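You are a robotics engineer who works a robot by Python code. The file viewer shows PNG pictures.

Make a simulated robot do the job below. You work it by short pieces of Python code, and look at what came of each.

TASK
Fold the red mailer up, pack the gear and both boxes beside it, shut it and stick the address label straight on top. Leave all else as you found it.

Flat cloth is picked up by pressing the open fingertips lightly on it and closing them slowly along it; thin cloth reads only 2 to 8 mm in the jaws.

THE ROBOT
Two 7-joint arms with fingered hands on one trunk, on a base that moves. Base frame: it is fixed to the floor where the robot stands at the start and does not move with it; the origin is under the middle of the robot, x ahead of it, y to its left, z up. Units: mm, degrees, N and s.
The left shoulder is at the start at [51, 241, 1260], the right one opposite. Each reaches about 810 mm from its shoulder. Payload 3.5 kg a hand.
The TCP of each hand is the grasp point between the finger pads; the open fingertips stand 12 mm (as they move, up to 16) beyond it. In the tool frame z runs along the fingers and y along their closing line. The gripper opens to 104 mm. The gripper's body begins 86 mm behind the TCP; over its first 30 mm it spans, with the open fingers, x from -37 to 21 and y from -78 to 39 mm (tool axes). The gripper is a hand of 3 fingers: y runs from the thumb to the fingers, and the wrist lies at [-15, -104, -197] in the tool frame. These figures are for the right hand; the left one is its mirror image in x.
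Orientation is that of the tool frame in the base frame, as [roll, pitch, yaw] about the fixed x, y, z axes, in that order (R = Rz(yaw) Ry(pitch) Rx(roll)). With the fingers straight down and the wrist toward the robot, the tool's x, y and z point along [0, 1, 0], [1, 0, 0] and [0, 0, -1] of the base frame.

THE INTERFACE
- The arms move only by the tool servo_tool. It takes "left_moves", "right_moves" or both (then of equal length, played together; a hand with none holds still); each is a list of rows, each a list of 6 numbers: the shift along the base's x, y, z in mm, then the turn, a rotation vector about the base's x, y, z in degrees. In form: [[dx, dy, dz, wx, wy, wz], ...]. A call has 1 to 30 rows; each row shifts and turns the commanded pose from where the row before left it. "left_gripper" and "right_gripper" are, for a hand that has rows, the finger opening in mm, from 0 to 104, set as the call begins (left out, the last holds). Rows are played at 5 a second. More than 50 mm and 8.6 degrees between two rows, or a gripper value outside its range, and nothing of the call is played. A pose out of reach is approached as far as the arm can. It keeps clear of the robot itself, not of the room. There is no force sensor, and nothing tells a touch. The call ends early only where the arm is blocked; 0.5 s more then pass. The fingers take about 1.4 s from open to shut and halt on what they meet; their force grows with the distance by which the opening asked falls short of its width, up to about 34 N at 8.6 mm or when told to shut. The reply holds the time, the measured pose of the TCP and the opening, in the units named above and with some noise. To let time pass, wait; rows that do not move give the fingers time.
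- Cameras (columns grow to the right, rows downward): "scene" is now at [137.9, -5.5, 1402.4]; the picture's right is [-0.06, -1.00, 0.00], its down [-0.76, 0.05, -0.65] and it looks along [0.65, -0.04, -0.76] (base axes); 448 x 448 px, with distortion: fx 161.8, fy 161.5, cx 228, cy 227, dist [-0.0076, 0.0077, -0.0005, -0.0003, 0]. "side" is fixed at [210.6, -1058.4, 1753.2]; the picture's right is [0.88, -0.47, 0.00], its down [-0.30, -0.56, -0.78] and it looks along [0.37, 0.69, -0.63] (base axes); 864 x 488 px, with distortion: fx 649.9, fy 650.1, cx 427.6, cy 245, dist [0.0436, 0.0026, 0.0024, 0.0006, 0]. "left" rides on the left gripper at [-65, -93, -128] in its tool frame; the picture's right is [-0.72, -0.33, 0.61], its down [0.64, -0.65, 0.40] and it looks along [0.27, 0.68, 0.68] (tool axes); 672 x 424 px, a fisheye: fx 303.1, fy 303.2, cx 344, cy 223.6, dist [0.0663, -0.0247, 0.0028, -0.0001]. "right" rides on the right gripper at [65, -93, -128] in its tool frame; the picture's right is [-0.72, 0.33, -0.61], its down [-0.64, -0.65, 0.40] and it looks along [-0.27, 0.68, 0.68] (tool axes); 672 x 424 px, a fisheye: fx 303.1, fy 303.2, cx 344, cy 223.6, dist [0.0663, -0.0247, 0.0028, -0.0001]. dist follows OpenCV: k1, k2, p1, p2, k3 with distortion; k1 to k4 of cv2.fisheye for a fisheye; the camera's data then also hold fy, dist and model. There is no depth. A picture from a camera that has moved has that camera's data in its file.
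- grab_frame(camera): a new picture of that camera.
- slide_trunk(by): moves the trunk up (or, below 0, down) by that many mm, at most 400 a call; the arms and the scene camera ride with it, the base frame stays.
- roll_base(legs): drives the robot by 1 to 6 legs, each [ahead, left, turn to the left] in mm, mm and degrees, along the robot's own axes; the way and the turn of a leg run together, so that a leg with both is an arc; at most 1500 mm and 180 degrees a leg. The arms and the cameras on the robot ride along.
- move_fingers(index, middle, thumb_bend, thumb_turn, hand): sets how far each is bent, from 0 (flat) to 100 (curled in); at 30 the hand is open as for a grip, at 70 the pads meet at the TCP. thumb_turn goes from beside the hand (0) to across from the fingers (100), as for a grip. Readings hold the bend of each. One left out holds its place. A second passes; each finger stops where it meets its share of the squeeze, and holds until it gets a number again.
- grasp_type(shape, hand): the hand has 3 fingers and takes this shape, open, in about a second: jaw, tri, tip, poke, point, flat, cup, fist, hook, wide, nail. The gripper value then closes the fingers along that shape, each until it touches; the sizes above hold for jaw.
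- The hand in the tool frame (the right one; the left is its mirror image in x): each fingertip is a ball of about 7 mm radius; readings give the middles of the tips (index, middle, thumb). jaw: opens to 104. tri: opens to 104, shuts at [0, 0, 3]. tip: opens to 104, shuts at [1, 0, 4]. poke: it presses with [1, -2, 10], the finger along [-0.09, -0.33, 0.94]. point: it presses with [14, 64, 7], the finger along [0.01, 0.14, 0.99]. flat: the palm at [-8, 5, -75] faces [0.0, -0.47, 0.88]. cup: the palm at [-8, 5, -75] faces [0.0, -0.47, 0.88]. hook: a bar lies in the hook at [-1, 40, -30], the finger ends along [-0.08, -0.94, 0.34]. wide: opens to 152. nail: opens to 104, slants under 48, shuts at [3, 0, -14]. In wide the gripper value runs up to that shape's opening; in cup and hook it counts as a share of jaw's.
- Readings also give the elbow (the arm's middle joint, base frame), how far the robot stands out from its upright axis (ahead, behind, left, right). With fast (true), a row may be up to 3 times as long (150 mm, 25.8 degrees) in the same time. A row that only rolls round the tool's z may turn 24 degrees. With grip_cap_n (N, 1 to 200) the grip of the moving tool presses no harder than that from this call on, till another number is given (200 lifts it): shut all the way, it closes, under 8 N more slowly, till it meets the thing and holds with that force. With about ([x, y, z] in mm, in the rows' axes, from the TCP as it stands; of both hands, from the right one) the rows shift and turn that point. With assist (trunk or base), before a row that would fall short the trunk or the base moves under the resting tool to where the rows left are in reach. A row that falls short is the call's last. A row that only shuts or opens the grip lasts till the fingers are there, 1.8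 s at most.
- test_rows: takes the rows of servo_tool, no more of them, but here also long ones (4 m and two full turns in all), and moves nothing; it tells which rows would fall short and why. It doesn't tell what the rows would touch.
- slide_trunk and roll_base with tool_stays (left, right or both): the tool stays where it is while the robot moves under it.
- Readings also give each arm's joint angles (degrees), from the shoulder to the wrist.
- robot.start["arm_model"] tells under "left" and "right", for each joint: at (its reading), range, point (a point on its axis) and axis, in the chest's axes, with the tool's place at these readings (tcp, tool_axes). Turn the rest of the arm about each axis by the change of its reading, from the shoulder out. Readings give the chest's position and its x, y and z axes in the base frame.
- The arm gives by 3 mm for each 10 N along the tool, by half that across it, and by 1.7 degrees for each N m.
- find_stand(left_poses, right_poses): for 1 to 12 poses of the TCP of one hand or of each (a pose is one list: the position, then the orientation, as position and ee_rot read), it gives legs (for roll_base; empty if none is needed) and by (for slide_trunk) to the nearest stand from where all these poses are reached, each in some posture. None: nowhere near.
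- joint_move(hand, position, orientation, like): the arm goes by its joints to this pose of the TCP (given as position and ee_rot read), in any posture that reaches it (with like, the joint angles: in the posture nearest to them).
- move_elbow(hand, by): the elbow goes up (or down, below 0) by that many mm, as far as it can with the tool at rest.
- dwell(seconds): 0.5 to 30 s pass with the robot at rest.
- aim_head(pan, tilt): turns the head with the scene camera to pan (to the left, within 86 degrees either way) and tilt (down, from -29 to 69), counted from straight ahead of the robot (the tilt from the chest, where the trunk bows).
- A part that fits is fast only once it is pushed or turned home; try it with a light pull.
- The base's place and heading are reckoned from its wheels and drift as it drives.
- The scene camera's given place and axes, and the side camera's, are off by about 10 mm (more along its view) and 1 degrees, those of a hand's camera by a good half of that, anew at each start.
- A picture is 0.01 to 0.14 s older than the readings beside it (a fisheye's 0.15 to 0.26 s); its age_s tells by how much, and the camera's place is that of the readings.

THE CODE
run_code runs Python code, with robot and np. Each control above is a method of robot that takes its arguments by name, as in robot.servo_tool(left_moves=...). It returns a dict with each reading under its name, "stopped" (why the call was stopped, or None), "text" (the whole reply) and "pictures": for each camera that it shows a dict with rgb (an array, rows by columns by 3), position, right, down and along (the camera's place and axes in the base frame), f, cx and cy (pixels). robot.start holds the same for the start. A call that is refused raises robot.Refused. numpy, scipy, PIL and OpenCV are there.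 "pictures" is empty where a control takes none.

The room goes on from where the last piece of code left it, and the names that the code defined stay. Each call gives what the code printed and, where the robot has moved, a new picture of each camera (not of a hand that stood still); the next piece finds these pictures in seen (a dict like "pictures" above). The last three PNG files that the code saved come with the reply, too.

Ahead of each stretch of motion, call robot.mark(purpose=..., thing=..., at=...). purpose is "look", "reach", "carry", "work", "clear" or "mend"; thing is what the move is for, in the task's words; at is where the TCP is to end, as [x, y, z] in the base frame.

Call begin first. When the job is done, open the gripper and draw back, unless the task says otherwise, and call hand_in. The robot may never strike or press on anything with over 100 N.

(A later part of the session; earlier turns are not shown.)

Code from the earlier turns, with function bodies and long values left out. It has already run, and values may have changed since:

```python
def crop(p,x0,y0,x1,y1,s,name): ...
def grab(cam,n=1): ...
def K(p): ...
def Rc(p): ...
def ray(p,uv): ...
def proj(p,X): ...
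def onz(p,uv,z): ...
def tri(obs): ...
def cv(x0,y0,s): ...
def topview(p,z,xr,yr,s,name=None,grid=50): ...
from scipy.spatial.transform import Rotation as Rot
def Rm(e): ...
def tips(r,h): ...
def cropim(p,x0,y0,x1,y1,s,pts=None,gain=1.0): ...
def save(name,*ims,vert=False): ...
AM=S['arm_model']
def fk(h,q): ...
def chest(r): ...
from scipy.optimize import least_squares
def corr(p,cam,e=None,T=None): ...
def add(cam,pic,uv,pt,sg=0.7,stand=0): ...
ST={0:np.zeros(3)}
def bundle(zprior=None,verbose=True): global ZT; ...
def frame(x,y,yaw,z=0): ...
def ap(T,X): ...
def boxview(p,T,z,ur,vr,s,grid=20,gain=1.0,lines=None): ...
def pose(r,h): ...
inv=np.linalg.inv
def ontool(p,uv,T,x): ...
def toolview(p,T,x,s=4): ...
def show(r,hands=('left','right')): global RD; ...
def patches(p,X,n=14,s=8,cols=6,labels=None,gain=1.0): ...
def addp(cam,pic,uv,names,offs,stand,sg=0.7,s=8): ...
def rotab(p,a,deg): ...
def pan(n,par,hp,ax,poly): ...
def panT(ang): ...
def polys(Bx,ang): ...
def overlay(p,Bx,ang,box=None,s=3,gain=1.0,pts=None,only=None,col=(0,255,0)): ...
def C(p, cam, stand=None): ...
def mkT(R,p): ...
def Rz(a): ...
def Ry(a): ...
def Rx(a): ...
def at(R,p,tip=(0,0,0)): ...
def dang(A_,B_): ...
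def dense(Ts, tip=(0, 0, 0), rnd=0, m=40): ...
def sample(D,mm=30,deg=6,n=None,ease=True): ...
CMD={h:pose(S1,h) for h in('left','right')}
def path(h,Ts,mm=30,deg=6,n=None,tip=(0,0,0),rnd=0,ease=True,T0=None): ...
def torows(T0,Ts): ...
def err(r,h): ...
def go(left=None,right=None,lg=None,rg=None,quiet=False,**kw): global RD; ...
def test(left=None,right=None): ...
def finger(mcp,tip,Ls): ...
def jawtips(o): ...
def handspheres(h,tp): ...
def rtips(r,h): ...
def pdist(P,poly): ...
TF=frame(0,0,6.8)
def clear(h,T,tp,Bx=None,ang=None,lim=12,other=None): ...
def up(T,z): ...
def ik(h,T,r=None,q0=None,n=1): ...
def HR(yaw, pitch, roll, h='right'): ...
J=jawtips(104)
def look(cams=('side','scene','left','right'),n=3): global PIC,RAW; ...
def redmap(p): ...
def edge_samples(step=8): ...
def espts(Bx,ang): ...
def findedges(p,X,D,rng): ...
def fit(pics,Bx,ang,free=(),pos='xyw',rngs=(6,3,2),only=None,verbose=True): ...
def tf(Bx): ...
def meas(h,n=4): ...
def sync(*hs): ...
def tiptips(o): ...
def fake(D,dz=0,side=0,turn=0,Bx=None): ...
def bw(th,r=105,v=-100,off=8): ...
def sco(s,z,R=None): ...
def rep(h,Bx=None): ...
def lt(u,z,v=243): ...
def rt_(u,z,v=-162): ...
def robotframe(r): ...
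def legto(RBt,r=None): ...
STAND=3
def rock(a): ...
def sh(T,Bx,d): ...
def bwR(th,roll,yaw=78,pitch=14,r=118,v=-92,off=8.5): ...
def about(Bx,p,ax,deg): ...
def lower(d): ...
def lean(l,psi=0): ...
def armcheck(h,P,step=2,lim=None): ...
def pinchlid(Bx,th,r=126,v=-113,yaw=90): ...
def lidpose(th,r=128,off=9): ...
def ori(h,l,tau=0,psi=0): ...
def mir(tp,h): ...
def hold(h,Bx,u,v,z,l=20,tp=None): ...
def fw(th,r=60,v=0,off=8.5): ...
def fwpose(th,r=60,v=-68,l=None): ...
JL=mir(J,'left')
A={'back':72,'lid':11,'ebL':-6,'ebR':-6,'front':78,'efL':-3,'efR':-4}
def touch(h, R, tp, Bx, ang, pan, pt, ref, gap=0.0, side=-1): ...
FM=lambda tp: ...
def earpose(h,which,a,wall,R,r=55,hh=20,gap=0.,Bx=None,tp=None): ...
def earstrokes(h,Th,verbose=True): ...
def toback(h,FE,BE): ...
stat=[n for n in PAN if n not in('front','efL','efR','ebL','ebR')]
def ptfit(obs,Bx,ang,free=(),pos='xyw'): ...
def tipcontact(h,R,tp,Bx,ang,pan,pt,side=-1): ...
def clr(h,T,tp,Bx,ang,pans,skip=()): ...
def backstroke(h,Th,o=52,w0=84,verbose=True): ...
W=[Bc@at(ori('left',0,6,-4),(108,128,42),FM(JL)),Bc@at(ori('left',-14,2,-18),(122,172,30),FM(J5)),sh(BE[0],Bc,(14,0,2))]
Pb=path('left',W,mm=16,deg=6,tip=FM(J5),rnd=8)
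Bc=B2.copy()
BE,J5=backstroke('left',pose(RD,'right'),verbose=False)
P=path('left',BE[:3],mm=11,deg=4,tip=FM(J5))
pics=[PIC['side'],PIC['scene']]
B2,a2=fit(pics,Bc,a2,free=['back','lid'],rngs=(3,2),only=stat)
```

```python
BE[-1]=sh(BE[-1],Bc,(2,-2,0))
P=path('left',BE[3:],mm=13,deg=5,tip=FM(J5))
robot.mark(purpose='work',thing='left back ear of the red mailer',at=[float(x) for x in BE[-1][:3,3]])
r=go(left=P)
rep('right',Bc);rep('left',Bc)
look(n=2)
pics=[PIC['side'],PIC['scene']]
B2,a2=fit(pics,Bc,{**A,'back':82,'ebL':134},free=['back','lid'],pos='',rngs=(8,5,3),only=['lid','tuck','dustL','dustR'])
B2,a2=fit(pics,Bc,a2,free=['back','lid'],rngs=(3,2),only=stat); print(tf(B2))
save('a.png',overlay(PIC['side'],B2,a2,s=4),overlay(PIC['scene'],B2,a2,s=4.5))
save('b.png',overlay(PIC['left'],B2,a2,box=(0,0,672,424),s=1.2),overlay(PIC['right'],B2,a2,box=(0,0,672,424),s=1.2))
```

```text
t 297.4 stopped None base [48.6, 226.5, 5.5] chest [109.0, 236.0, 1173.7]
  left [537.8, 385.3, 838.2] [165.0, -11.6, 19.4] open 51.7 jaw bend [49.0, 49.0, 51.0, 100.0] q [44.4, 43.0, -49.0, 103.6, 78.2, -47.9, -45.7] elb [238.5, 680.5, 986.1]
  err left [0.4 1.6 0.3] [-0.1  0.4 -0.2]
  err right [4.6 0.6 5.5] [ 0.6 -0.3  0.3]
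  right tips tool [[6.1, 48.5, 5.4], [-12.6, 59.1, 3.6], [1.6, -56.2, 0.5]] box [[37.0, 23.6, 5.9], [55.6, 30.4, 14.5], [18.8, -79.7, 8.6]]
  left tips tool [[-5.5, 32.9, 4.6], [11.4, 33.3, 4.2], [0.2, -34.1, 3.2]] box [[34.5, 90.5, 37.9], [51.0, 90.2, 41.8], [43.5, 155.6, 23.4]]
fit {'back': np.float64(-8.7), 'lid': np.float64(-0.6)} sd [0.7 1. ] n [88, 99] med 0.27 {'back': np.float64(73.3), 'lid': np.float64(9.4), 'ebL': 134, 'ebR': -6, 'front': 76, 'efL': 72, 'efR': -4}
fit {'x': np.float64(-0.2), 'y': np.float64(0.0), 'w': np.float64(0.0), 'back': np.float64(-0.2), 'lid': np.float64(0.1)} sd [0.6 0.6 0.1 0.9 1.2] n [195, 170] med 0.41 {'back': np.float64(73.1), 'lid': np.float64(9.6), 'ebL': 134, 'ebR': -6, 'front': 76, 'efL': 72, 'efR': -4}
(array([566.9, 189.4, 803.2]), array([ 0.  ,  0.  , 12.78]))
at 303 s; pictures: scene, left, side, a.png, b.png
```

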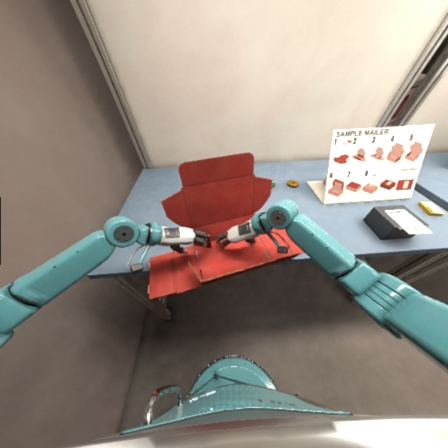

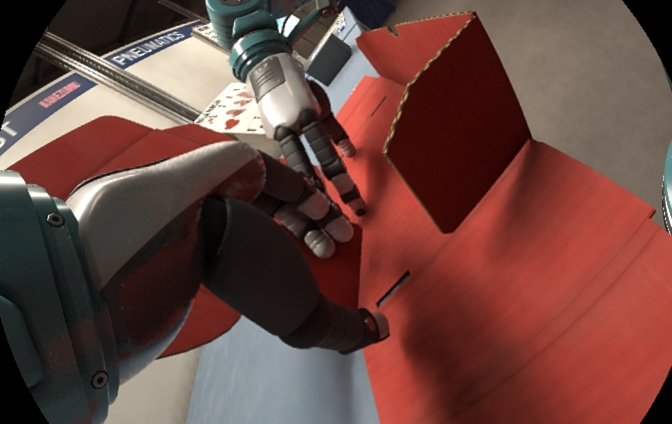

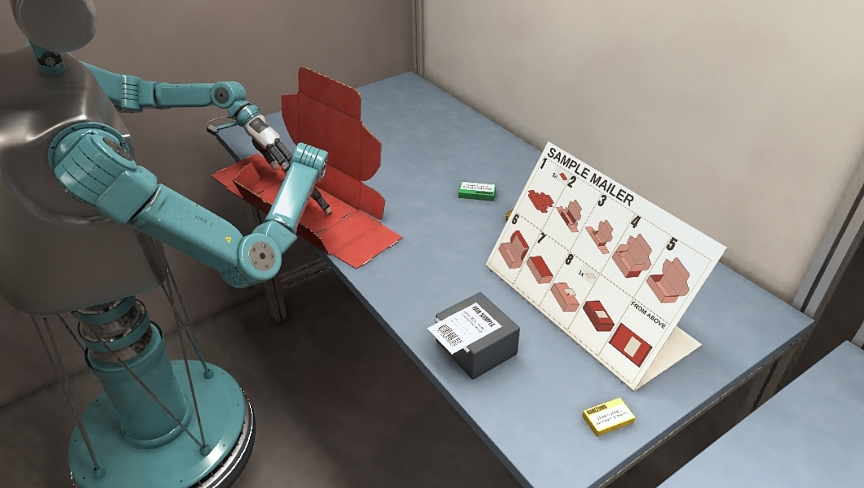

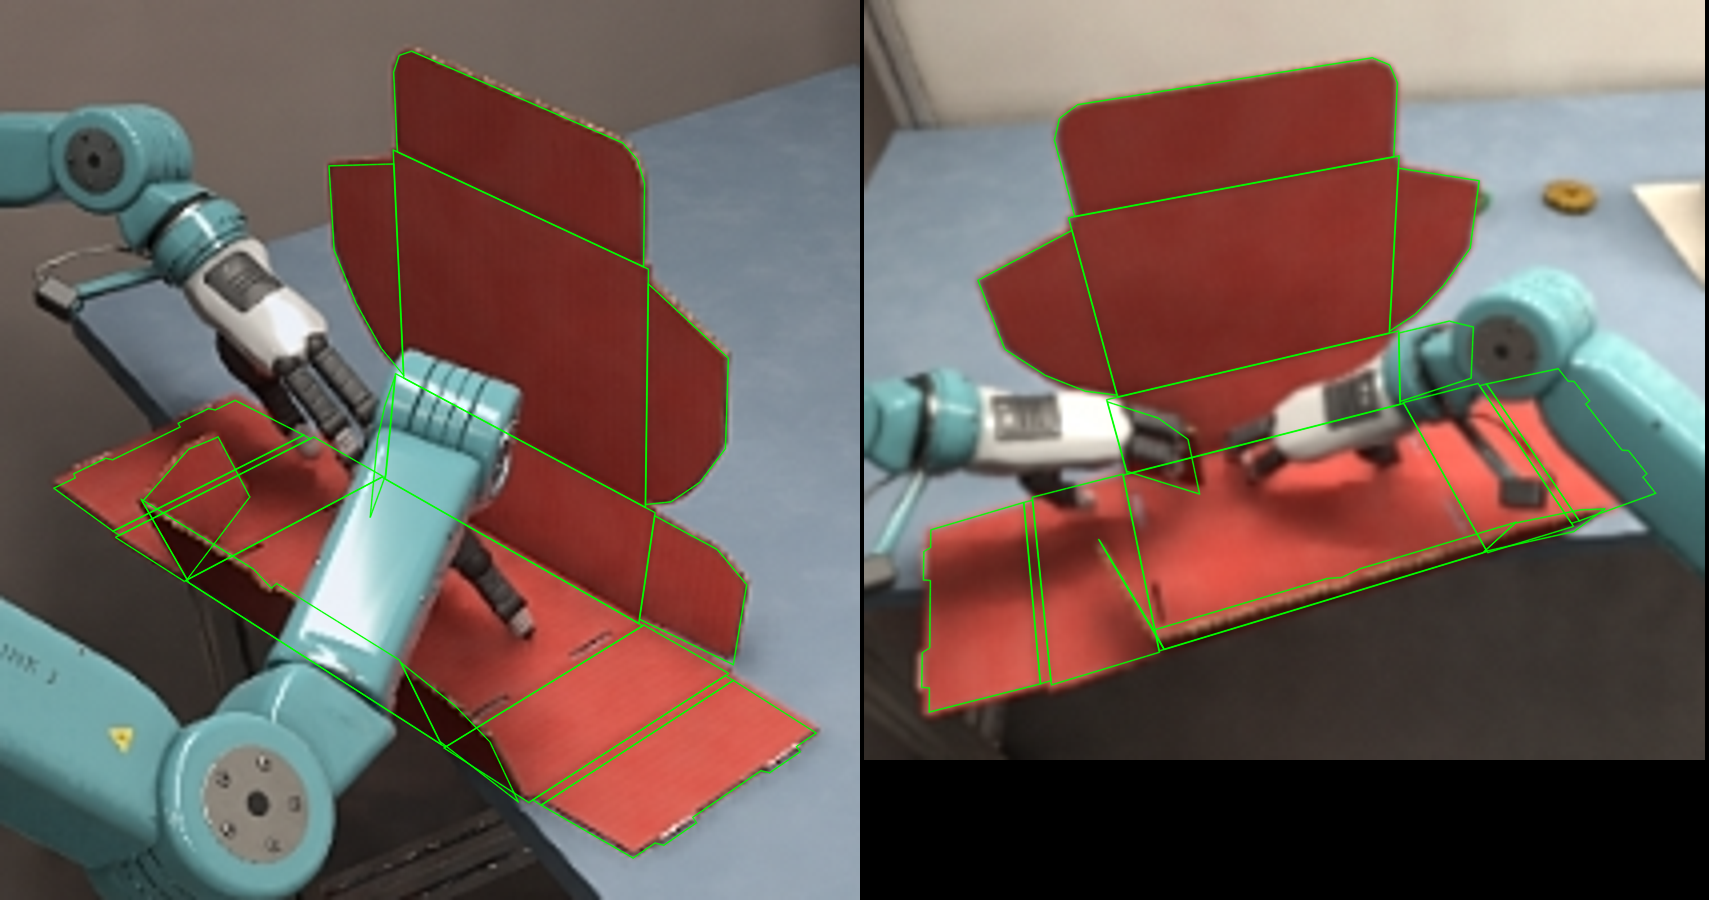

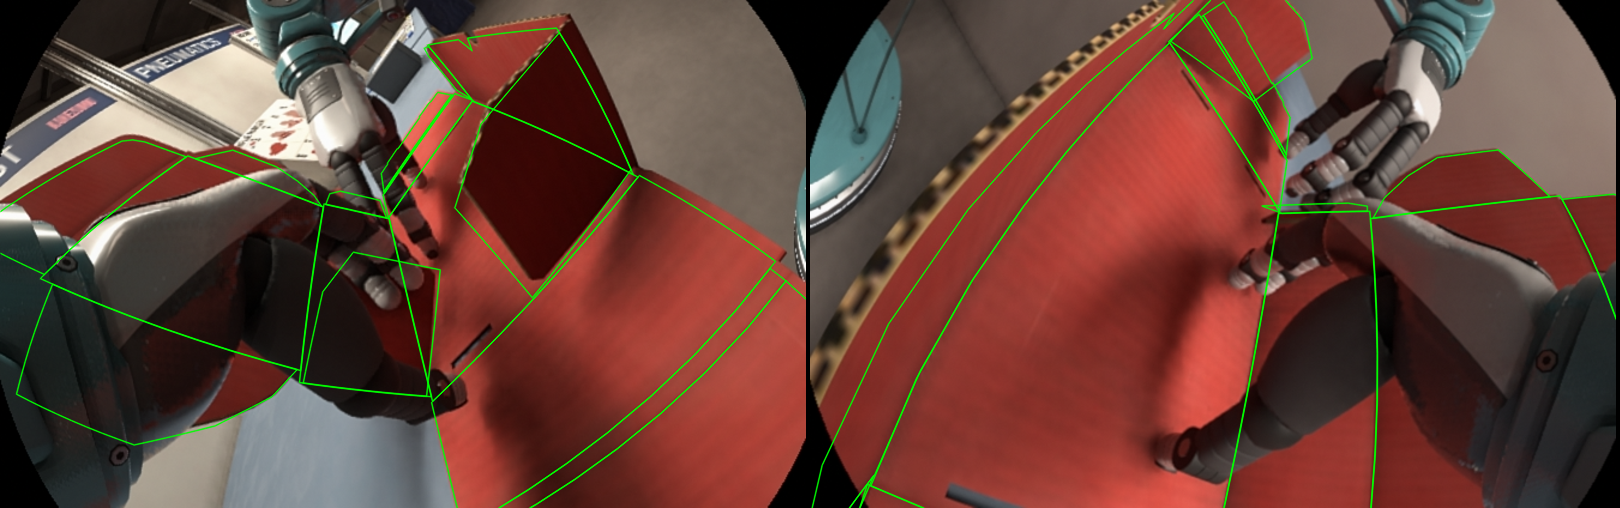

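```python
Bc=B2.copy(); A.update(back=75,lid=10,ebL=73,front=75,efL=73)
def sideang(S,q1,q2,q3): return {'out'+S:q1,'top'+S:q2,'in'+S:q3}
# nominal shapes along the fold (outer, strip, inner), contact distance along the inner wall, hand lean, tilt, contact u
STEP=[(0,0,0,42,84,18,-32),(12,4,4,42,82,18,-30),(30,10,9,42,76,18,-22),(50,17,15,44,64,18,-10),(70,19,17,45,50,18,0),(89,20,18,46,36,19,8),(91,32,28,48,24,20,10),(91,48,42,50,16,21,10),(91,62,53,51,12,18,10),(91,72,63,52,10,12,8)]
def sidepose(h,st,tp,Bx=None,gap=0.):
    S='L' if h=='left' else 'R'; s=1 if h=='left' else -1; q1,q2,q3,rr,l,tau,u=st
    return touch(h,ori(h,l,tau),tp,Bc if Bx is None else Bx,{**A,**sideang(S,q1,q2,q3)},'in'+S,(u,s*(207+rr)),FM(tp),gap)
Th=hold('right',Bc,30,-2,1.0)
print(ap(inv(Bc)@Th,J).round(1))
SP=[]
for st in STEP:
    T,nm,d=sidepose('left',st,J5); SP.append(T); a={**A,**sideang('L',*st[:3])}
    if st[0]>60: a.update(efL=90,ebL=90)
    print(st[:3],nm,d,ap(inv(Bc)@T,J5).round().tolist(),clear('left',T,J5,Bc,a,lim=10,other=(Th,J)),'R',{k:v for k,v in clear('right',Th,J,Bc,a,lim=20).items() if k in('inL','lid','back')})
W=[BE[6],BE[5],BE[4],Bc@at(ori('left',14,14,-4),(5,205,45),FM(J5)),Bc@at(ori('left',50,16),(-60,285,35),FM(J5)),Bc@at(ori('left',80,18),(-105,275,-15),FM(J5)),sh(SP[0],Bc,(-30,6,-16)),sh(SP[0],Bc,(0,0,-10))]
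Pw=path('left',W,mm=28,deg=7,tip=FM(J5),rnd=12)
print(len(Pw))
for T in Pw: print(ap(inv(Bc)@T,FM(J5)).round(),clear('left',T,J5,Bc,A,lim=10))
armcheck('left',Pw,step=1); armcheck('left',Pw+path('left',SP,T0=Pw[-1]),step=1); test(left=Pw+path('left',SP,T0=Pw[-1]))
```

```text
[[  30.    -2.     1. ]
 [  46.2   -1.     6.2]
 [  36.3 -119.5    1.3]]
(0, 0, 0) middle1 13.5 [[-33.0, 249.0, -23.0], [-31.0, 249.0, -6.0], [-13.0, 313.0, -19.0]] {'inL': (0, 'middle1')} R {}
(12, 4, 4) middle1 16.75 [[-31.0, 251.0, 7.0], [-29.0, 250.0, 23.0], [-11.0, 314.0, 10.0]] {'inL': (0, 'middle1')} R {}
(30, 10, 9) middle1 20.5 [[-24.0, 239.0, 51.0], [-20.0, 238.0, 67.0], [-4.0, 302.0, 52.0]] {'inL': (0, 'middle1')} R {}
(50, 17, 15) middle1 17.75 [[-14.0, 200.0, 96.0], [-6.0, 200.0, 111.0], [6.0, 264.0, 93.0]] {'inL': (0, 'middle1')} R {}
(70, 19, 17) middle2 14.5 [[-6.0, 153.0, 116.0], [6.0, 153.0, 129.0], [13.0, 217.0, 108.0]] {'inL': (0, 'middle2')} R {}
(89, 20, 18) middle3 13.0 [[1.0, 108.0, 119.0], [15.0, 107.0, 129.0], [18.0, 171.0, 106.0]] {'inL': (0, 'middle3')} R {}
(91, 32, 28) middle3 13.0 [[2.0, 86.0, 110.0], [18.0, 85.0, 117.0], [16.0, 148.0, 93.0]] {'inL': (0, 'middle3')} R {}
(91, 48, 42) middle3 11.75 [[2.0, 70.0, 86.0], [18.0, 69.0, 91.0], [14.0, 132.0, 66.0]] {'ebL': (1, 'thumb3'), 'outL': (-2, 'thumb3'), 'topL': (1, 'thumb3'), 'inL': (0, 'middle3')} R {}
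(91, 62, 53) thumb3 54.25 [[2.0, 49.0, 101.0], [18.0, 49.0, 104.0], [12.0, 113.0, 83.0]] {'ebL': (8, 'thumb3'), 'outL': (7, 'thumb3'), 'topL': (0, 'thumb3'), 'inL': (0, 'thumb3')} R {}
(91, 72, 63) thumb3 64.75 [[-0.0, 36.0, 81.0], [16.0, 35.0, 84.0], [8.0, 101.0, 70.0]] {'outL': (9, 'thumb2'), 'topL': (2, 'thumb3'), 'inL': (0, 'thumb3')} R {}
18
[ 33. 103.  40.] {}
[ 26. 129.  37.] {'ebL': (2, 'index3')}
[ 27. 152.  33.] {'ebL': (-9, 'middle2')}
[ 17. 178.  38.] {}
[  6. 202.  44.] {}
[ -6. 219.  43.] {}
[-18. 234.  41.] {}
[-31. 249.  40.] {}
[-43. 264.  38.] {}
[-55. 279.  36.] {}
[-66. 284.  28.] {}
[-77. 281.  17.] {'inL': (4, 'middle3')}
[-87. 279.   5.] {'inL': (8, 'index3')}
[-97. 277.  -6.] {}
[-95. 270. -19.] {}
[-71. 259. -27.] {}
[-45. 252. -27.] {}
[-32. 249. -25.] {'inL': (9, 'middle1')}
left elbow l 658.0 763.0 elbow z min 993.0 f there 309.0 wrist l 474.0 609.0 z min 804.0 ik err 0.0 q [  3.  64. -57. 103.  49.  40. -97.]
left elbow l 587.0 763.0 elbow z min 993.0 f there 309.0 wrist l 394.0 609.0 z min 804.0 ik err 0.0 q [ 118.   30. -139.  111.  164.    5.  -80.]
left every row is in reach
left fingertips at the last pose, as now bent (base frame): [[529.0, 289.0, 884.0], [544.0, 294.0, 887.0], [514.0, 353.0, 873.0]]
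at 305 s; pictures: scene, side
```

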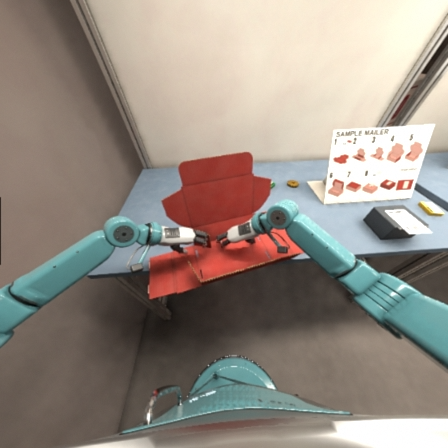

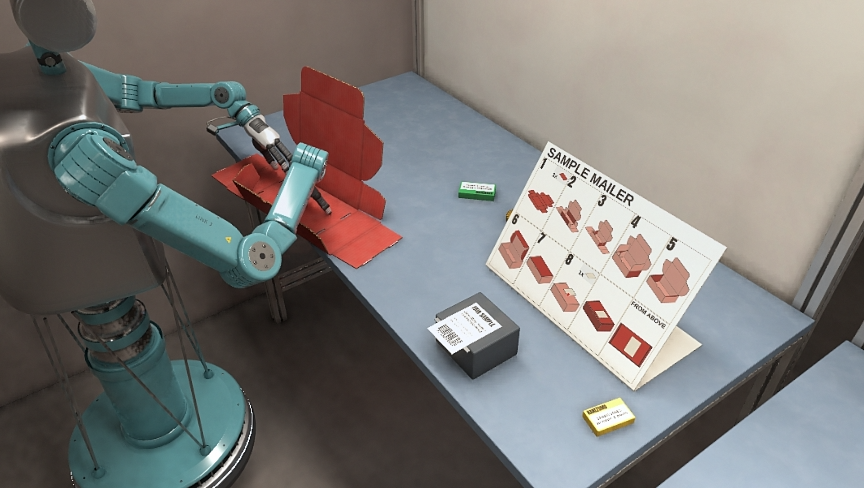

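```python
def ikel(h,T,ze,q0=None):
    c,Rch=chest(RD); Tt=inv(mkT(Rch,c))@T; lo,hi=np.array(AM[h]['range']).T; q0=np.array(RD[h+'_joint angles'] if q0 is None else q0,float)
    def f(q):
        p,R,pts=fk(h,q); return np.r_[p-Tt[:3,3],200*Rot.from_matrix(R@Tt[:3,:3].T).as_rotvec(),0.1*((c+Rch@pts[3])[2]-ze),0.002*(q-q0)]
    return least_squares(f,np.clip(q0,lo+1,hi-1),bounds=(lo,hi)).x
def armtrace(h,P,q=None,every=2):
    for i,T in enumerate(P):
        q,e,pts=ik(h,T,q0=q)
        if i%every==0 or i==len(P)-1: print(i,'elb',ap(inv(TF),pts[3]).round(),'wr',ap(inv(TF),pts[5]).round(),'q',q.round(),round(e,1))
    return q
STEP=[(0,0,0,36,80,0,-48),(12,4,4,36,79,0,-42),(30,10,9,38,74,4,-28),(50,17,15,42,63,10,-10),(70,19,17,45,50,15,2),(89,20,18,46,38,19,10),(91,32,28,48,26,20,12),(91,48,42,50,18,21,12)]
SP=[]
for st in STEP:
    T,nm,d=sidepose('left',st,J5); SP.append(T); a={**A,**sideang('L',*st[:3])}
    if st[0]>60: a.update(efL=90,ebL=90)
    print(st[:3],nm,d,ap(inv(Bc)@T,J5).round().tolist(),clear('left',T,J5,Bc,a,lim=10,other=(Th,J)))
W=[BE[6],BE[5],BE[4],Bc@at(ori('left',16,10,-4),(5,195,45),FM(J5)),Bc@at(ori('left',45,2),(-70,228,36),FM(J5)),Bc@at(ori('left',72,0),(-108,240,8),FM(J5)),sh(SP[0],Bc,(-55,0,-14)),sh(SP[0],Bc,(0,0,-10))]
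Pw=path('left',W,mm=28,deg=7,tip=FM(J5),rnd=10)
PS=path('left',SP,mm=18,deg=6,tip=FM(J5),T0=Pw[-1])
print(len(Pw),len(PS))
armtrace('left',Pw+PS,every=3)
print(); q=ikel('left',CMD['left'],900); print(q.round()); armtrace('left',Pw+PS,q,every=3)
```

```text
(0, 0, 0) index3 11.5 [[-50.0, 243.0, -21.0], [-46.0, 243.0, -4.0], [-50.0, 310.0, -15.0]] {'inL': (0, 'index3')}
(12, 4, 4) middle1 19.75 [[-44.0, 246.0, 2.0], [-40.0, 245.0, 18.0], [-44.0, 312.0, 8.0]] {'inL': (0, 'middle1')}
(30, 10, 9) middle1 29.0 [[-31.0, 243.0, 42.0], [-25.0, 242.0, 58.0], [-26.0, 309.0, 47.0]] {'inL': (0, 'middle1')}
(50, 17, 15) middle1 24.0 [[-14.0, 206.0, 93.0], [-6.0, 206.0, 108.0], [-2.0, 272.0, 94.0]] {'inL': (0, 'middle1')}
(70, 19, 17) middle2 15.5 [[-4.0, 154.0, 117.0], [8.0, 154.0, 129.0], [13.0, 219.0, 111.0]] {'inL': (0, 'middle2')}
(89, 20, 18) middle3 13.25 [[3.0, 108.0, 119.0], [17.0, 108.0, 129.0], [21.0, 171.0, 107.0]] {'inL': (0, 'middle3')}
(91, 32, 28) middle3 13.5 [[4.0, 86.0, 110.0], [20.0, 85.0, 117.0], [19.0, 148.0, 94.0]] {'inL': (0, 'middle3')}
(91, 48, 42) middle3 12.25 [[4.0, 70.0, 87.0], [20.0, 69.0, 91.0], [17.0, 132.0, 67.0]] {'ebL': (1, 'thumb3'), 'outL': (-2, 'thumb3'), 'topL': (0, 'thumb3'), 'inL': (0, 'middle3')}
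17 19
0 elb [309. 658. 993.] wr [ 519.  474. 1001.] q [ 43.  46. -48. 106.  80. -48. -45.] 0.0
3 elb [ 267.  705. 1024.] wr [ 480.  525. 1011.] q [ 36.  58. -45. 115.  80. -45. -39.] 0.0
6 elb [ 206.  738. 1055.] wr [ 380.  522. 1011.] q [ 16.  70. -38. 135.  44. -34. -24.] 0.0
9 elb [ 136.  738. 1049.] wr [277. 509. 971.] q [-18.  68. -27. 144. -15. -32.  -3.] 3.9
12 elb [-24. 623. 995.] wr [203. 493. 897.] q [-45.  32. -10. 134. -58.  -5.  -8.] 0.0
15 elb [-23. 529. 941.] wr [231. 503. 827.] q [-36.  12.   0. 117. -53.  20. -26.] 0.0
18 elb [ -8. 573. 946.] wr [249. 510. 858.] q [-35.  21.  -3. 123. -53.  10. -19.] 0.0
21 elb [ 57. 682. 992.] wr [279. 527. 922.] q [-31.  47.  -9. 133. -41.  -8.  -9.] 0.0
24 elb [ 147.  735. 1041.] wr [320. 522. 983.] q [-12.  67. -21. 140. -18. -21.  -6.] 0.0
27 elb [ 214.  735. 1052.] wr [ 368.  502. 1027.] q [ 20.  69. -42. 140.  16. -27. -17.] 0.0
30 elb [ 270.  712. 1039.] wr [ 420.  476. 1048.] q [ 41.  61. -52. 133.  44. -32. -27.] 0.0
33 elb [ 309.  685. 1029.] wr [ 470.  456. 1047.] q [ 49.  53. -57. 122.  65. -36. -32.] 0.0
35 elb [ 319.  671. 1018.] wr [ 489.  448. 1028.] q [ 50.  49. -58. 116.  72. -36. -35.] 0.0

[ 26.  16. -12. 104.  59. -79. -59.]
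0 elb [268. 544. 899.] wr [ 519.  474. 1001.] q [ 24.  17. -11. 106.  61. -80. -58.] 0.0
3 elb [229. 579. 900.] wr [ 480.  525. 1011.] q [ 16.  24.  -3. 115.  63. -83. -53.] 0.0
6 elb [133. 596. 901.] wr [ 380.  522. 1011.] q [ -4.  26.   3. 135.  53. -73. -64.] 0.0
9 elb [  6. 564. 932.] wr [277. 509. 971.] q [-31.  19.   6. 144.  43. -49. -89.] 3.9
12 elb [-39. 599. 990.] wr [204. 494. 897.] q [ -46.   27.   -6.  134.   40.   -3. -107.] 0.0
15 elb [ 16. 622. 960.] wr [231. 503. 827.] q [ -33.   33.  -16.  117.   35.   16. -104.] 0.0
18 elb [ 15. 623. 961.] wr [249. 510. 858.] q [ -33.   33.  -11.  123.   37.    8. -104.] 0.0
21 elb [ 28. 641. 967.] wr [279. 527. 922.] q [-32.  36.  -2. 133.  43.  -9. -97.] 0.0
24 elb [ 70. 641. 945.] wr [320. 522. 983.] q [-21.  36.   1. 140.  46. -31. -86.] 0.0
27 elb [143. 632. 921.] wr [ 368.  502. 1027.] q [ -3.  35.  -5. 140.  49. -50. -72.] 0.0
30 elb [214. 605. 909.] wr [ 420.  476. 1048.] q [ 13.  30. -12. 133.  54. -62. -62.] 0.0
33 elb [259. 576. 908.] wr [ 470.  456. 1047.] q [ 23.  24. -16. 122.  60. -70. -54.] 0.0
35 elb [266. 564. 905.] wr [ 489.  448. 1028.] q [ 24.  22. -18. 116.  62. -70. -53.] 0.0
at 305 s; pictures: none, as the robot has not moved
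```

```python
STEP=[(0,0,0,38,82,22,-42),(12,4,4,38,81,22,-38),(30,10,9,40,76,21,-26),(50,17,15,43,64,20,-10),(70,19,17,45,50,19,2),(89,20,18,46,38,19,10),(91,32,28,48,26,20,12),(91,48,42,50,18,21,12)]
SP=[]
for st in STEP:
    T,nm,d=sidepose('left',st,J5); SP.append(T); a={**A,**sideang('L',*st[:3])}
    if st[0]>60: a.update(efL=90,ebL=90)
    print(st[:3],nm,d,ap(inv(Bc)@T,J5).round().tolist(),clear('left',T,J5,Bc,a,lim=10,other=(Th,J)))
W=[BE[6],BE[5],BE[4],Bc@at(ori('left',20,16,-2),(5,200,48),FM(J5)),Bc@at(ori('left',50,20),(-35,275,42),FM(J5)),Bc@at(ori('left',70,22),(-48,318,8),FM(J5)),sh(SP[0],Bc,(-4,55,-14)),sh(SP[0],Bc,(0,0,-10))]
Pw=path('left',W,mm=28,deg=7,tip=FM(J5),rnd=10)
PS=path('left',SP,mm=18,deg=6,tip=FM(J5),T0=Pw[-1])
print(len(Pw),len(PS))
for T in Pw: print(ap(inv(Bc)@T,FM(J5)).round(),clear('left',T,J5,Bc,A,lim=10))
q=ikel('left',CMD['left'],890); print(q.round()); armtrace('left',Pw+PS,q,every=3)
```

```text
(0, 0, 0) index3 11.25 [[-43.0, 245.0, -21.0], [-41.0, 245.0, -4.0], [-19.0, 307.0, -18.0]] {'inL': (0, 'index3')}
(12, 4, 4) middle2 13.75 [[-40.0, 246.0, 8.0], [-36.0, 245.0, 25.0], [-15.0, 308.0, 10.0]] {'inL': (0, 'middle2')}
(30, 10, 9) middle1 18.75 [[-28.0, 236.0, 50.0], [-24.0, 235.0, 67.0], [-5.0, 298.0, 51.0]] {'inL': (0, 'middle1')}
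(50, 17, 15) middle1 16.25 [[-14.0, 199.0, 95.0], [-6.0, 198.0, 110.0], [8.0, 261.0, 91.0]] {'inL': (0, 'middle1')}
(70, 19, 17) middle2 14.25 [[-4.0, 153.0, 116.0], [8.0, 152.0, 129.0], [16.0, 216.0, 108.0]] {'inL': (0, 'middle2')}
(89, 20, 18) middle3 13.25 [[3.0, 108.0, 119.0], [17.0, 108.0, 129.0], [21.0, 171.0, 107.0]] {'inL': (0, 'middle3')}
(91, 32, 28) middle3 13.5 [[4.0, 86.0, 110.0], [20.0, 85.0, 117.0], [19.0, 148.0, 94.0]] {'inL': (0, 'middle3')}
(91, 48, 42) middle3 12.25 [[4.0, 70.0, 87.0], [20.0, 69.0, 91.0], [17.0, 132.0, 67.0]] {'ebL': (1, 'thumb3'), 'outL': (-2, 'thumb3'), 'topL': (0, 'thumb3'), 'inL': (0, 'middle3')}
18 18
[ 33. 103.  40.] {}
[ 26. 127.  37.] {'ebL': (4, 'index3')}
[ 27. 149.  33.] {'ebL': (-9, 'index2')}
[ 21. 168.  37.] {'ebL': (7, 'middle2')}
[ 13. 183.  42.] {}
[  6. 198.  47.] {}
[ -3. 215.  47.] {}
[-11. 231.  46.] {}
[-20. 247.  44.] {}
[-29. 263.  43.] {}
[-36. 279.  39.] {}
[-41. 293.  28.] {}
[-45. 307.  16.] {}
[-48. 315.   3.] {}
[-47. 306. -16.] {}
[-45. 285. -25.] {}
[-43. 258. -23.] {}
[-42. 245. -22.] {'inL': (10, 'middle2')}
[ 25.   7.  -4. 104.  53. -87. -64.]
0 elb [265. 500. 888.] wr [ 520.  474. 1001.] q [ 23.   8.  -3. 106.  55. -89. -63.] 0.0
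3 elb [234. 527. 884.] wr [ 488.  529. 1002.] q [ 17.  12.   5. 112.  59. -92. -60.] 0.0
6 elb [162. 544. 879.] wr [417. 568. 993.] q [  3.  14.  15. 123.  66. -85. -81.] 0.0
9 elb [ 86. 532. 886.] wr [345. 610. 956.] q [ -11.   11.   27.  125.   79.  -78. -112.] 0.0
12 elb [ 54. 507. 891.] wr [295. 650. 889.] q [ -17.    5.   36.  114.   94.  -79. -150.] 0.0
15 elb [ 86. 444. 878.] wr [293. 627. 833.] q [ -10.   -7.   42.  105.   90.  -87. -172.] 20.6
18 elb [ 70. 441. 883.] wr [303. 589. 840.] q [ -13.   -7.   33.  110.   90.  -78. -172.] 14.4
21 elb [ 75. 432. 882.] wr [311. 584. 884.] q [ -12.   -9.   33.  119.   87.  -79. -162.] 0.0
24 elb [ 99. 431. 876.] wr [336. 560. 950.] q [  -8.   -9.   29.  130.   75.  -80. -138.] 0.0
27 elb [151. 424. 870.] wr [ 373.  523. 1009.] q [   2.   -9.   21.  136.   58.  -88. -112.] 0.0
30 elb [209. 404. 877.] wr [ 420.  481. 1044.] q [ 13. -12.  12. 132.  45. -96. -93.] 0.0
33 elb [248. 387. 890.] wr [ 469.  456. 1048.] q [  21.  -15.   10.  122.   40. -103.  -80.] 0.0
35 elb [253. 381. 893.] wr [ 489.  448. 1028.] q [  22.  -16.   11.  116.   40. -103.  -78.] 0.0
at 305 s; pictures: none, as the robot has not moved
```

```python
def shifted(P,d): return [sh(T,TF,d) for T in P]
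for d in ((0,130,0),(0,180,0)):
    print('shift',d,'(subtract from l)')
    pre=path('left',[sh(CMD['left'],TF,d)],mm=20)
    q=None
    for T in pre: q,e,pts=ik('left',T,q0=q)
    armtrace('left',shifted(Pw+PS,d),q,every=4)
    armtrace('right',path('right',[sh(CMD['right'],TF,d)],mm=20),every=20)
print(ST,STAND)
```

```text
shift (0, 130, 0) (subtract from l)
0 elb [ 262.  710. 1029.] wr [ 520.  604. 1001.] q [ 35.  59. -37.  99. 104. -51. -71.] 0.0
4 elb [ 207.  747. 1081.] wr [ 465.  672. 1003.] q [ 16.  74. -27. 103. 121. -43. -86.] 0.0
8 elb [  99.  732. 1049.] wr [368. 726. 970.] q [ -32.   61.   22.  107.  128.  -45. -128.] 0.0
12 elb [ 54. 669. 978.] wr [295. 780. 889.] q [ -28.   40.   29.   92.  133.  -66. -169.] 0.0
16 elb [142. 498. 871.] wr [297. 728. 833.] q [   2.    2.   57.   90.   90. -101. -172.] 20.2
20 elb [150. 485. 869.] wr [305. 718. 862.] q [   4.   -0.   58.   98.   90. -103. -168.] 0.0
24 elb [168. 482. 868.] wr [336. 690. 950.] q [   7.   -1.   53.  115.   84. -101. -141.] 0.0
28 elb [214. 483. 873.] wr [ 388.  639. 1026.] q [  15.    1.   41.  124.   71. -104. -109.] 0.0
32 elb [263. 471. 885.] wr [ 453.  592. 1051.] q [  24.   -0.   29.  120.   60. -110.  -87.] 0.0
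35 elb [275. 462. 890.] wr [ 489.  578. 1028.] q [  26.   -2.   26.  111.   56. -111.  -82.] 0.0
0 elb [332. -97. 941.] wr [547.  73. 997.] q [ 44.  18. -43.  92.  55. -68. -57.] 0.0
7 elb [356.  -7. 949.] wr [547. 192. 997.] q [ 48.   1. -50.  80.  44. -65. -50.] 0.0
shift (0, 180, 0) (subtract from l)
0 elb [ 250.  720. 1040.] wr [ 520.  654. 1001.] q [ 32.  63. -33.  93. 112. -55. -81.] 0.0
4 elb [ 201.  751. 1091.] wr [ 465.  722. 1003.] q [ 12.  76. -23.  95. 130. -49. -97.] 0.0
8 elb [ 104.  735. 1054.] wr [368. 776. 970.] q [ -32.   62.   24.   97.  134.  -54. -134.] 0.0
12 elb [ 76. 683. 983.] wr [295. 830. 889.] q [ -24.   44.   30.   80.  135.  -74. -172.] 0.0
16 elb [158. 533. 876.] wr [295. 774. 837.] q [   5.    9.   61.   82.   90. -105. -172.] 24.8
20 elb [169. 524. 874.] wr [305. 768. 862.] q [   7.    7.   62.   88.   91. -107. -169.] 0.0
24 elb [185. 518. 874.] wr [336. 740. 950.] q [  10.    6.   58.  106.   86. -105. -142.] 0.0
28 elb [222. 518. 879.] wr [ 388.  689. 1026.] q [  16.    7.   46.  117.   76. -107. -112.] 0.0
32 elb [266. 510. 890.] wr [ 453.  642. 1051.] q [  24.    7.   34.  114.   66. -111.  -89.] 0.0
35 elb [278. 502. 894.] wr [ 489.  628. 1028.] q [  27.    6.   30.  106.   63. -112.  -83.] 0.0
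0 elb [332. -97. 941.] wr [547.  73. 997.] q [ 44.  18. -43.  92.  55. -68. -57.] 0.0
10 elb [362.  35. 962.] wr [547. 242. 997.] q [ 51.  -7. -52.  71.  41. -62. -48.] 0.0
{0: array([0., 0., 0.]), 1: array([ 1.15835087, -0.32710184,  0.13581191]), 2: array([-1.22374231, -4.20651043,  0.32305287]), 3: array([-1.01428   , -3.79287868,  0.46164913])} 3
at 305 s; pictures: none, as the robot has not moved
```

```python
STEP=[(0,0,0,38,80,0,-48),(12,4,4,38,79,0,-42),(30,10,9,40,74,4,-28),(50,17,15,43,63,10,-10),(70,19,17,45,50,15,2),(89,20,18,46,38,19,10),(91,32,28,48,26,20,12),(91,48,42,50,18,21,12)]
SP=[sidepose('left',st,J5)[0] for st in STEP]
W=[BE[6],BE[5],BE[4],Bc@at(ori('left',20,10,-2),(5,200,44),FM(J5)),Bc@at(ori('left',52,3),(-30,285,34),FM(J5)),Bc@at(ori('left',72,0),(-46,322,4),FM(J5)),sh(SP[0],Bc,(-2,62,-14)),sh(SP[0],Bc,(0,0,-10))]
Pw=path('left',W,mm=28,deg=7,tip=FM(J5),rnd=10)
PS=path('left',SP,mm=18,deg=6,tip=FM(J5),T0=Pw[-1])
print(len(Pw),len(PS))
for T in Pw: print(ap(inv(Bc)@T,FM(J5)).round(),clear('left',T,J5,Bc,A,lim=10))
for ze in (None,940,905):
    q=None if ze is None else ikel('left',CMD['left'],ze); print(ze); armtrace('left',Pw+PS,q,every=3)
```

```text
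18 19
[ 33. 103.  40.] {}
[ 26. 127.  37.] {'ebL': (4, 'index3')}
[ 27. 149.  33.] {'ebL': (-9, 'index2')}
[ 20. 168.  36.] {'ebL': (7, 'middle2')}
[ 13. 184.  40.] {}
[  5. 199.  43.] {}
[ -2. 217.  42.] {}
[ -9. 234.  40.] {}
[-16. 251.  38.] {}
[-23. 269.  36.] {}
[-30. 285.  33.] {}
[-36. 298.  24.] {}
[-41. 310.  14.] {}
[-46. 319.   2.] {}
[-49. 310. -20.] {}
[-49. 285. -25.] {}
[-48. 258. -23.] {}
[-48. 245. -22.] {'inL': (10, 'middle2')}
None
0 elb [309. 658. 993.] wr [ 519.  474. 1001.] q [ 43.  46. -48. 106.  79. -48. -45.] 0.0
3 elb [ 271.  700. 1020.] wr [ 487.  524. 1007.] q [ 37.  57. -45. 113.  82. -45. -40.] 0.0
6 elb [ 218.  740. 1066.] wr [ 410.  544. 1010.] q [ 23.  72. -42. 128.  61. -30. -37.] 0.0
9 elb [ 133.  747. 1073.] wr [325. 566. 980.] q [-27.  71.  -5. 136.  18. -18. -24.] 0.0
12 elb [  23.  687. 1024.] wr [256. 581. 910.] q [-44.  47.   4. 129.  -2.  -0. -40.] 0.0
15 elb [ -4. 603. 961.] wr [234. 547. 826.] q [-36.  27.  -2. 114. -13.  18. -55.] 0.0
18 elb [ -0. 588. 948.] wr [245. 509. 839.] q [-34.  25.  -7. 119. -15.  11. -57.] 0.0
21 elb [ 25. 643. 971.] wr [267. 523. 900.] q [-33.  37.  -6. 130.  -9.  -2. -50.] 0.0
24 elb [ 88. 698. 997.] wr [305. 524. 963.] q [-24.  52.  -9. 139.   4. -16. -42.] 0.0
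27 elb [ 165.  720. 1013.] wr [ 350.  510. 1014.] q [ -2.  61. -20. 141.  23. -27. -38.] 0.0
30 elb [230. 702. 999.] wr [ 402.  485. 1043.] q [ 21.  56. -32. 136.  45. -38. -40.] 0.0
33 elb [278. 668. 982.] wr [ 454.  462. 1051.] q [ 33.  47. -37. 126.  60. -46. -41.] 0.0
36 elb [297. 643. 969.] wr [ 489.  448. 1028.] q [ 37.  41. -40. 116.  70. -49. -42.] 0.0
940
0 elb [286. 616. 942.] wr [ 519.  474. 1001.] q [ 31.  34. -29. 106.  71. -63. -50.] 0.0
3 elb [247. 659. 957.] wr [ 487.  524. 1007.] q [ 23.  43. -22. 113.  74. -62. -45.] 0.0
6 elb [178. 700. 984.] wr [ 410.  544. 1010.] q [  3.  53. -12. 128.  64. -49. -52.] 0.0
9 elb [  84.  705. 1008.] wr [325. 566. 980.] q [-27.  53.   4. 136.  49. -30. -64.] 0.0
12 elb [  23.  687. 1024.] wr [256. 581. 910.] q [-44.  47.   4. 129.  37.  -0. -79.] 0.0
15 elb [ 18. 643. 975.] wr [234. 547. 826.] q [-35.  37. -10. 114.  25.  19. -88.] 0.0
18 elb [ 13. 615. 956.] wr [245. 509. 839.] q [-33.  31. -12. 119.  23.  11. -92.] 0.0
21 elb [ 21. 638. 969.] wr [267. 523. 900.] q [-33.  36.  -5. 130.  28.  -2. -87.] 0.0
24 elb [ 60. 660. 966.] wr [305. 524. 963.] q [-26.  41.  -2. 139.  36. -20. -79.] 0.0
27 elb [126. 664. 949.] wr [ 350.  510. 1014.] q [ -9.  43.  -6. 141.  44. -39. -68.] 0.0
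30 elb [199. 642. 930.] wr [ 402.  485. 1044.] q [ 10.  38. -14. 136.  52. -53. -59.] 0.0
33 elb [254. 610. 923.] wr [ 454.  462. 1051.] q [ 22.  32. -20. 126.  59. -62. -52.] 0.0
36 elb [272. 586. 918.] wr [ 489.  448. 1028.] q [ 26.  27. -22. 116.  64. -65. -50.] 0.0
905
0 elb [270. 557. 905.] wr [ 519.  474. 1001.] q [ 25.  20. -14. 106.  63. -77. -57.] 0.0
3 elb [235. 592. 907.] wr [ 487.  524. 1007.] q [ 18.  27.  -6. 113.  65. -80. -51.] 0.0
6 elb [158. 619. 912.] wr [ 410.  545. 1010.] q [  1.  31.   2. 128.  61. -70. -65.] 0.0
9 elb [ 54. 616. 933.] wr [325. 566. 980.] q [-23.  29.  13. 136.  59. -51. -87.] 0.0
12 elb [-19. 590. 965.] wr [256. 581. 910.] q [ -39.   23.   15.  129.   85.  -26. -137.] 0.0
15 elb [ -2. 433. 917.] wr [243. 549. 849.] q [ -29.   -8.   24.  119.   90.  -49. -172.] 18.5
18 elb [-17. 467. 926.] wr [251. 508. 855.] q [ -33.   -1.   11.  122.   90.  -33. -172.] 12.5
21 elb [ -8. 474. 920.] wr [267. 523. 900.] q [ -31.    0.   14.  130.   79.  -39. -154.] 0.0
24 elb [ 36. 483. 896.] wr [305. 524. 963.] q [ -21.    2.   15.  139.   62.  -54. -124.] 0.0
27 elb [109. 489. 874.] wr [ 350.  510. 1014.] q [  -7.    4.   12.  141.   53.  -71. -102.] 0.0
30 elb [183. 478. 869.] wr [ 402.  485. 1043.] q [  7.   3.   6. 136.  49. -83. -85.] 0.0
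33 elb [235. 456. 877.] wr [ 454.  462. 1051.] q [ 17.  -1.   2. 126.  48. -91. -73.] 0.0
36 elb [250. 442. 882.] wr [ 489.  448. 1028.] q [ 21.  -3.   1. 116.  49. -93. -69.] 0.0
at 305 s; pictures: none, as the robot has not moved
```

```python
robot.mark(purpose='reach',thing='left side wall of the red mailer',at=[float(x) for x in Pw[-1][:3,3]])
r=robot.move_elbow(hand='left',by=-45); show(r,('left',)); print(err(r,'left'))
test(left=Pw); test(left=Pw+PS)
armcheck('left',Pw+PS,step=1)
```

```text
t 307.7 stopped None base [48.6, 226.5, 5.5] chest [108.7, 235.7, 1172.9]
  left [537.5, 385.5, 838.0] [165.0, -11.6, 19.4] open 52.1 jaw bend [49.0, 50.0, 51.0, 100.0] q [35.1, 34.9, -33.7, 103.7, 72.1, -59.2, -49.4] elb [227.7, 648.3, 949.6]
(array([0.1, 1.8, 0.1]), array([-0.1,  0.4, -0.2]))
left every row is in reach
left fingertips at the last pose, as now bent (base frame): [[412.0, 470.0, 772.0], [415.0, 471.0, 788.0], [390.0, 533.0, 779.0]]
left every row is in reach
left fingertips at the last pose, as now bent (base frame): [[521.0, 322.0, 889.0], [536.0, 327.0, 895.0], [512.0, 386.0, 869.0]]
left elbow l 600.0 724.0 elbow z min 927.0 f there 277.0 wrist l 448.0 584.0 z min 826.0 ik err 0.0 q [ 28.  30. -26. 116.  66. -62. -48.]
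at 309 s; pictures: scene, side
```

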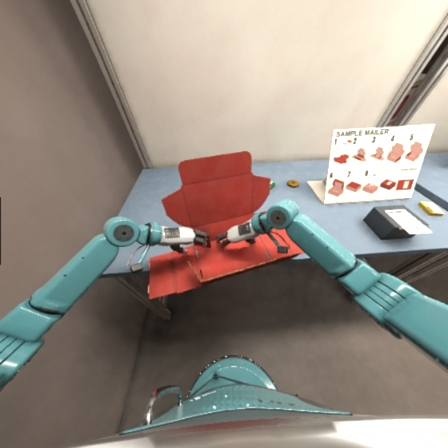

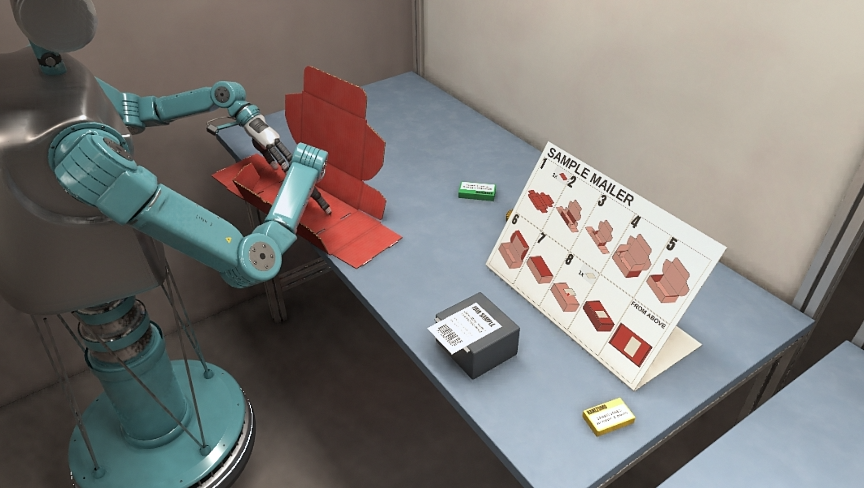

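```python
P1=path('left',W[:4],mm=22,deg=7,tip=FM(J5),rnd=10)
r=go(left=P1)
look(n=2)
pics=[PIC['side'],PIC['scene']]
B2,a2=fit(pics,Bc,A,free=['back','lid'],rngs=(4,3,2),only=stat); print(tf(B2))
save('a.png',overlay(PIC['side'],B2,a2,s=4),overlay(PIC['scene'],B2,a2,s=4.5))
save('b.png',overlay(PIC['left'],B2,a2,box=(0,0,672,424),s=1.2),overlay(PIC['right'],B2,a2,box=(0,0,672,424),s=1.2))
P2=path('left',W[4:],mm=28,deg=7,tip=FM(J5),rnd=10)
armcheck('left',P2,step=1)
```

```text
t 312.9 stopped None base [48.6, 226.5, 5.5] chest [108.7, 235.7, 1172.9]
  left [464.8, 475.7, 842.1] [170.1, -19.7, 21.2] open 52.4 jaw bend [49.0, 50.0, 51.0, 100.0] q [15.3, 55.8, -22.3, 122.9, 71.5, -50.1, -48.9] elb [131.7, 724.5, 995.6]
  err left [ 0.4  0.2 -2.4] [-0.   0.3 -0.3]
  err right [4.8 0.7 5.5] [ 0.6 -0.3  0.2]
fit {'x': np.float64(0.2), 'y': np.float64(0.0), 'w': np.float64(-0.0), 'back': np.float64(-6.0), 'lid': np.float64(-1.6)} sd [0.6 0.6 0.1 1.  1.3] n [190, 185] med 0.43 {'back': np.float64(69.0), 'lid': np.float64(8.4), 'ebL': 73, 'ebR': -6, 'front': 75, 'efL': 73, 'efR': -4}
(array([567.1, 189.5, 803.2]), array([ 0.  ,  0.  , 12.78]))
left elbow l 607.0 725.0 elbow z min 950.0 f there 13.0 wrist l 508.0 584.0 z min 825.0 ik err 0.0 q [-32.  29. -11. 116.  15.  12. -84.]
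at 319 s; pictures: scene, left, side, a.png, b.png
```

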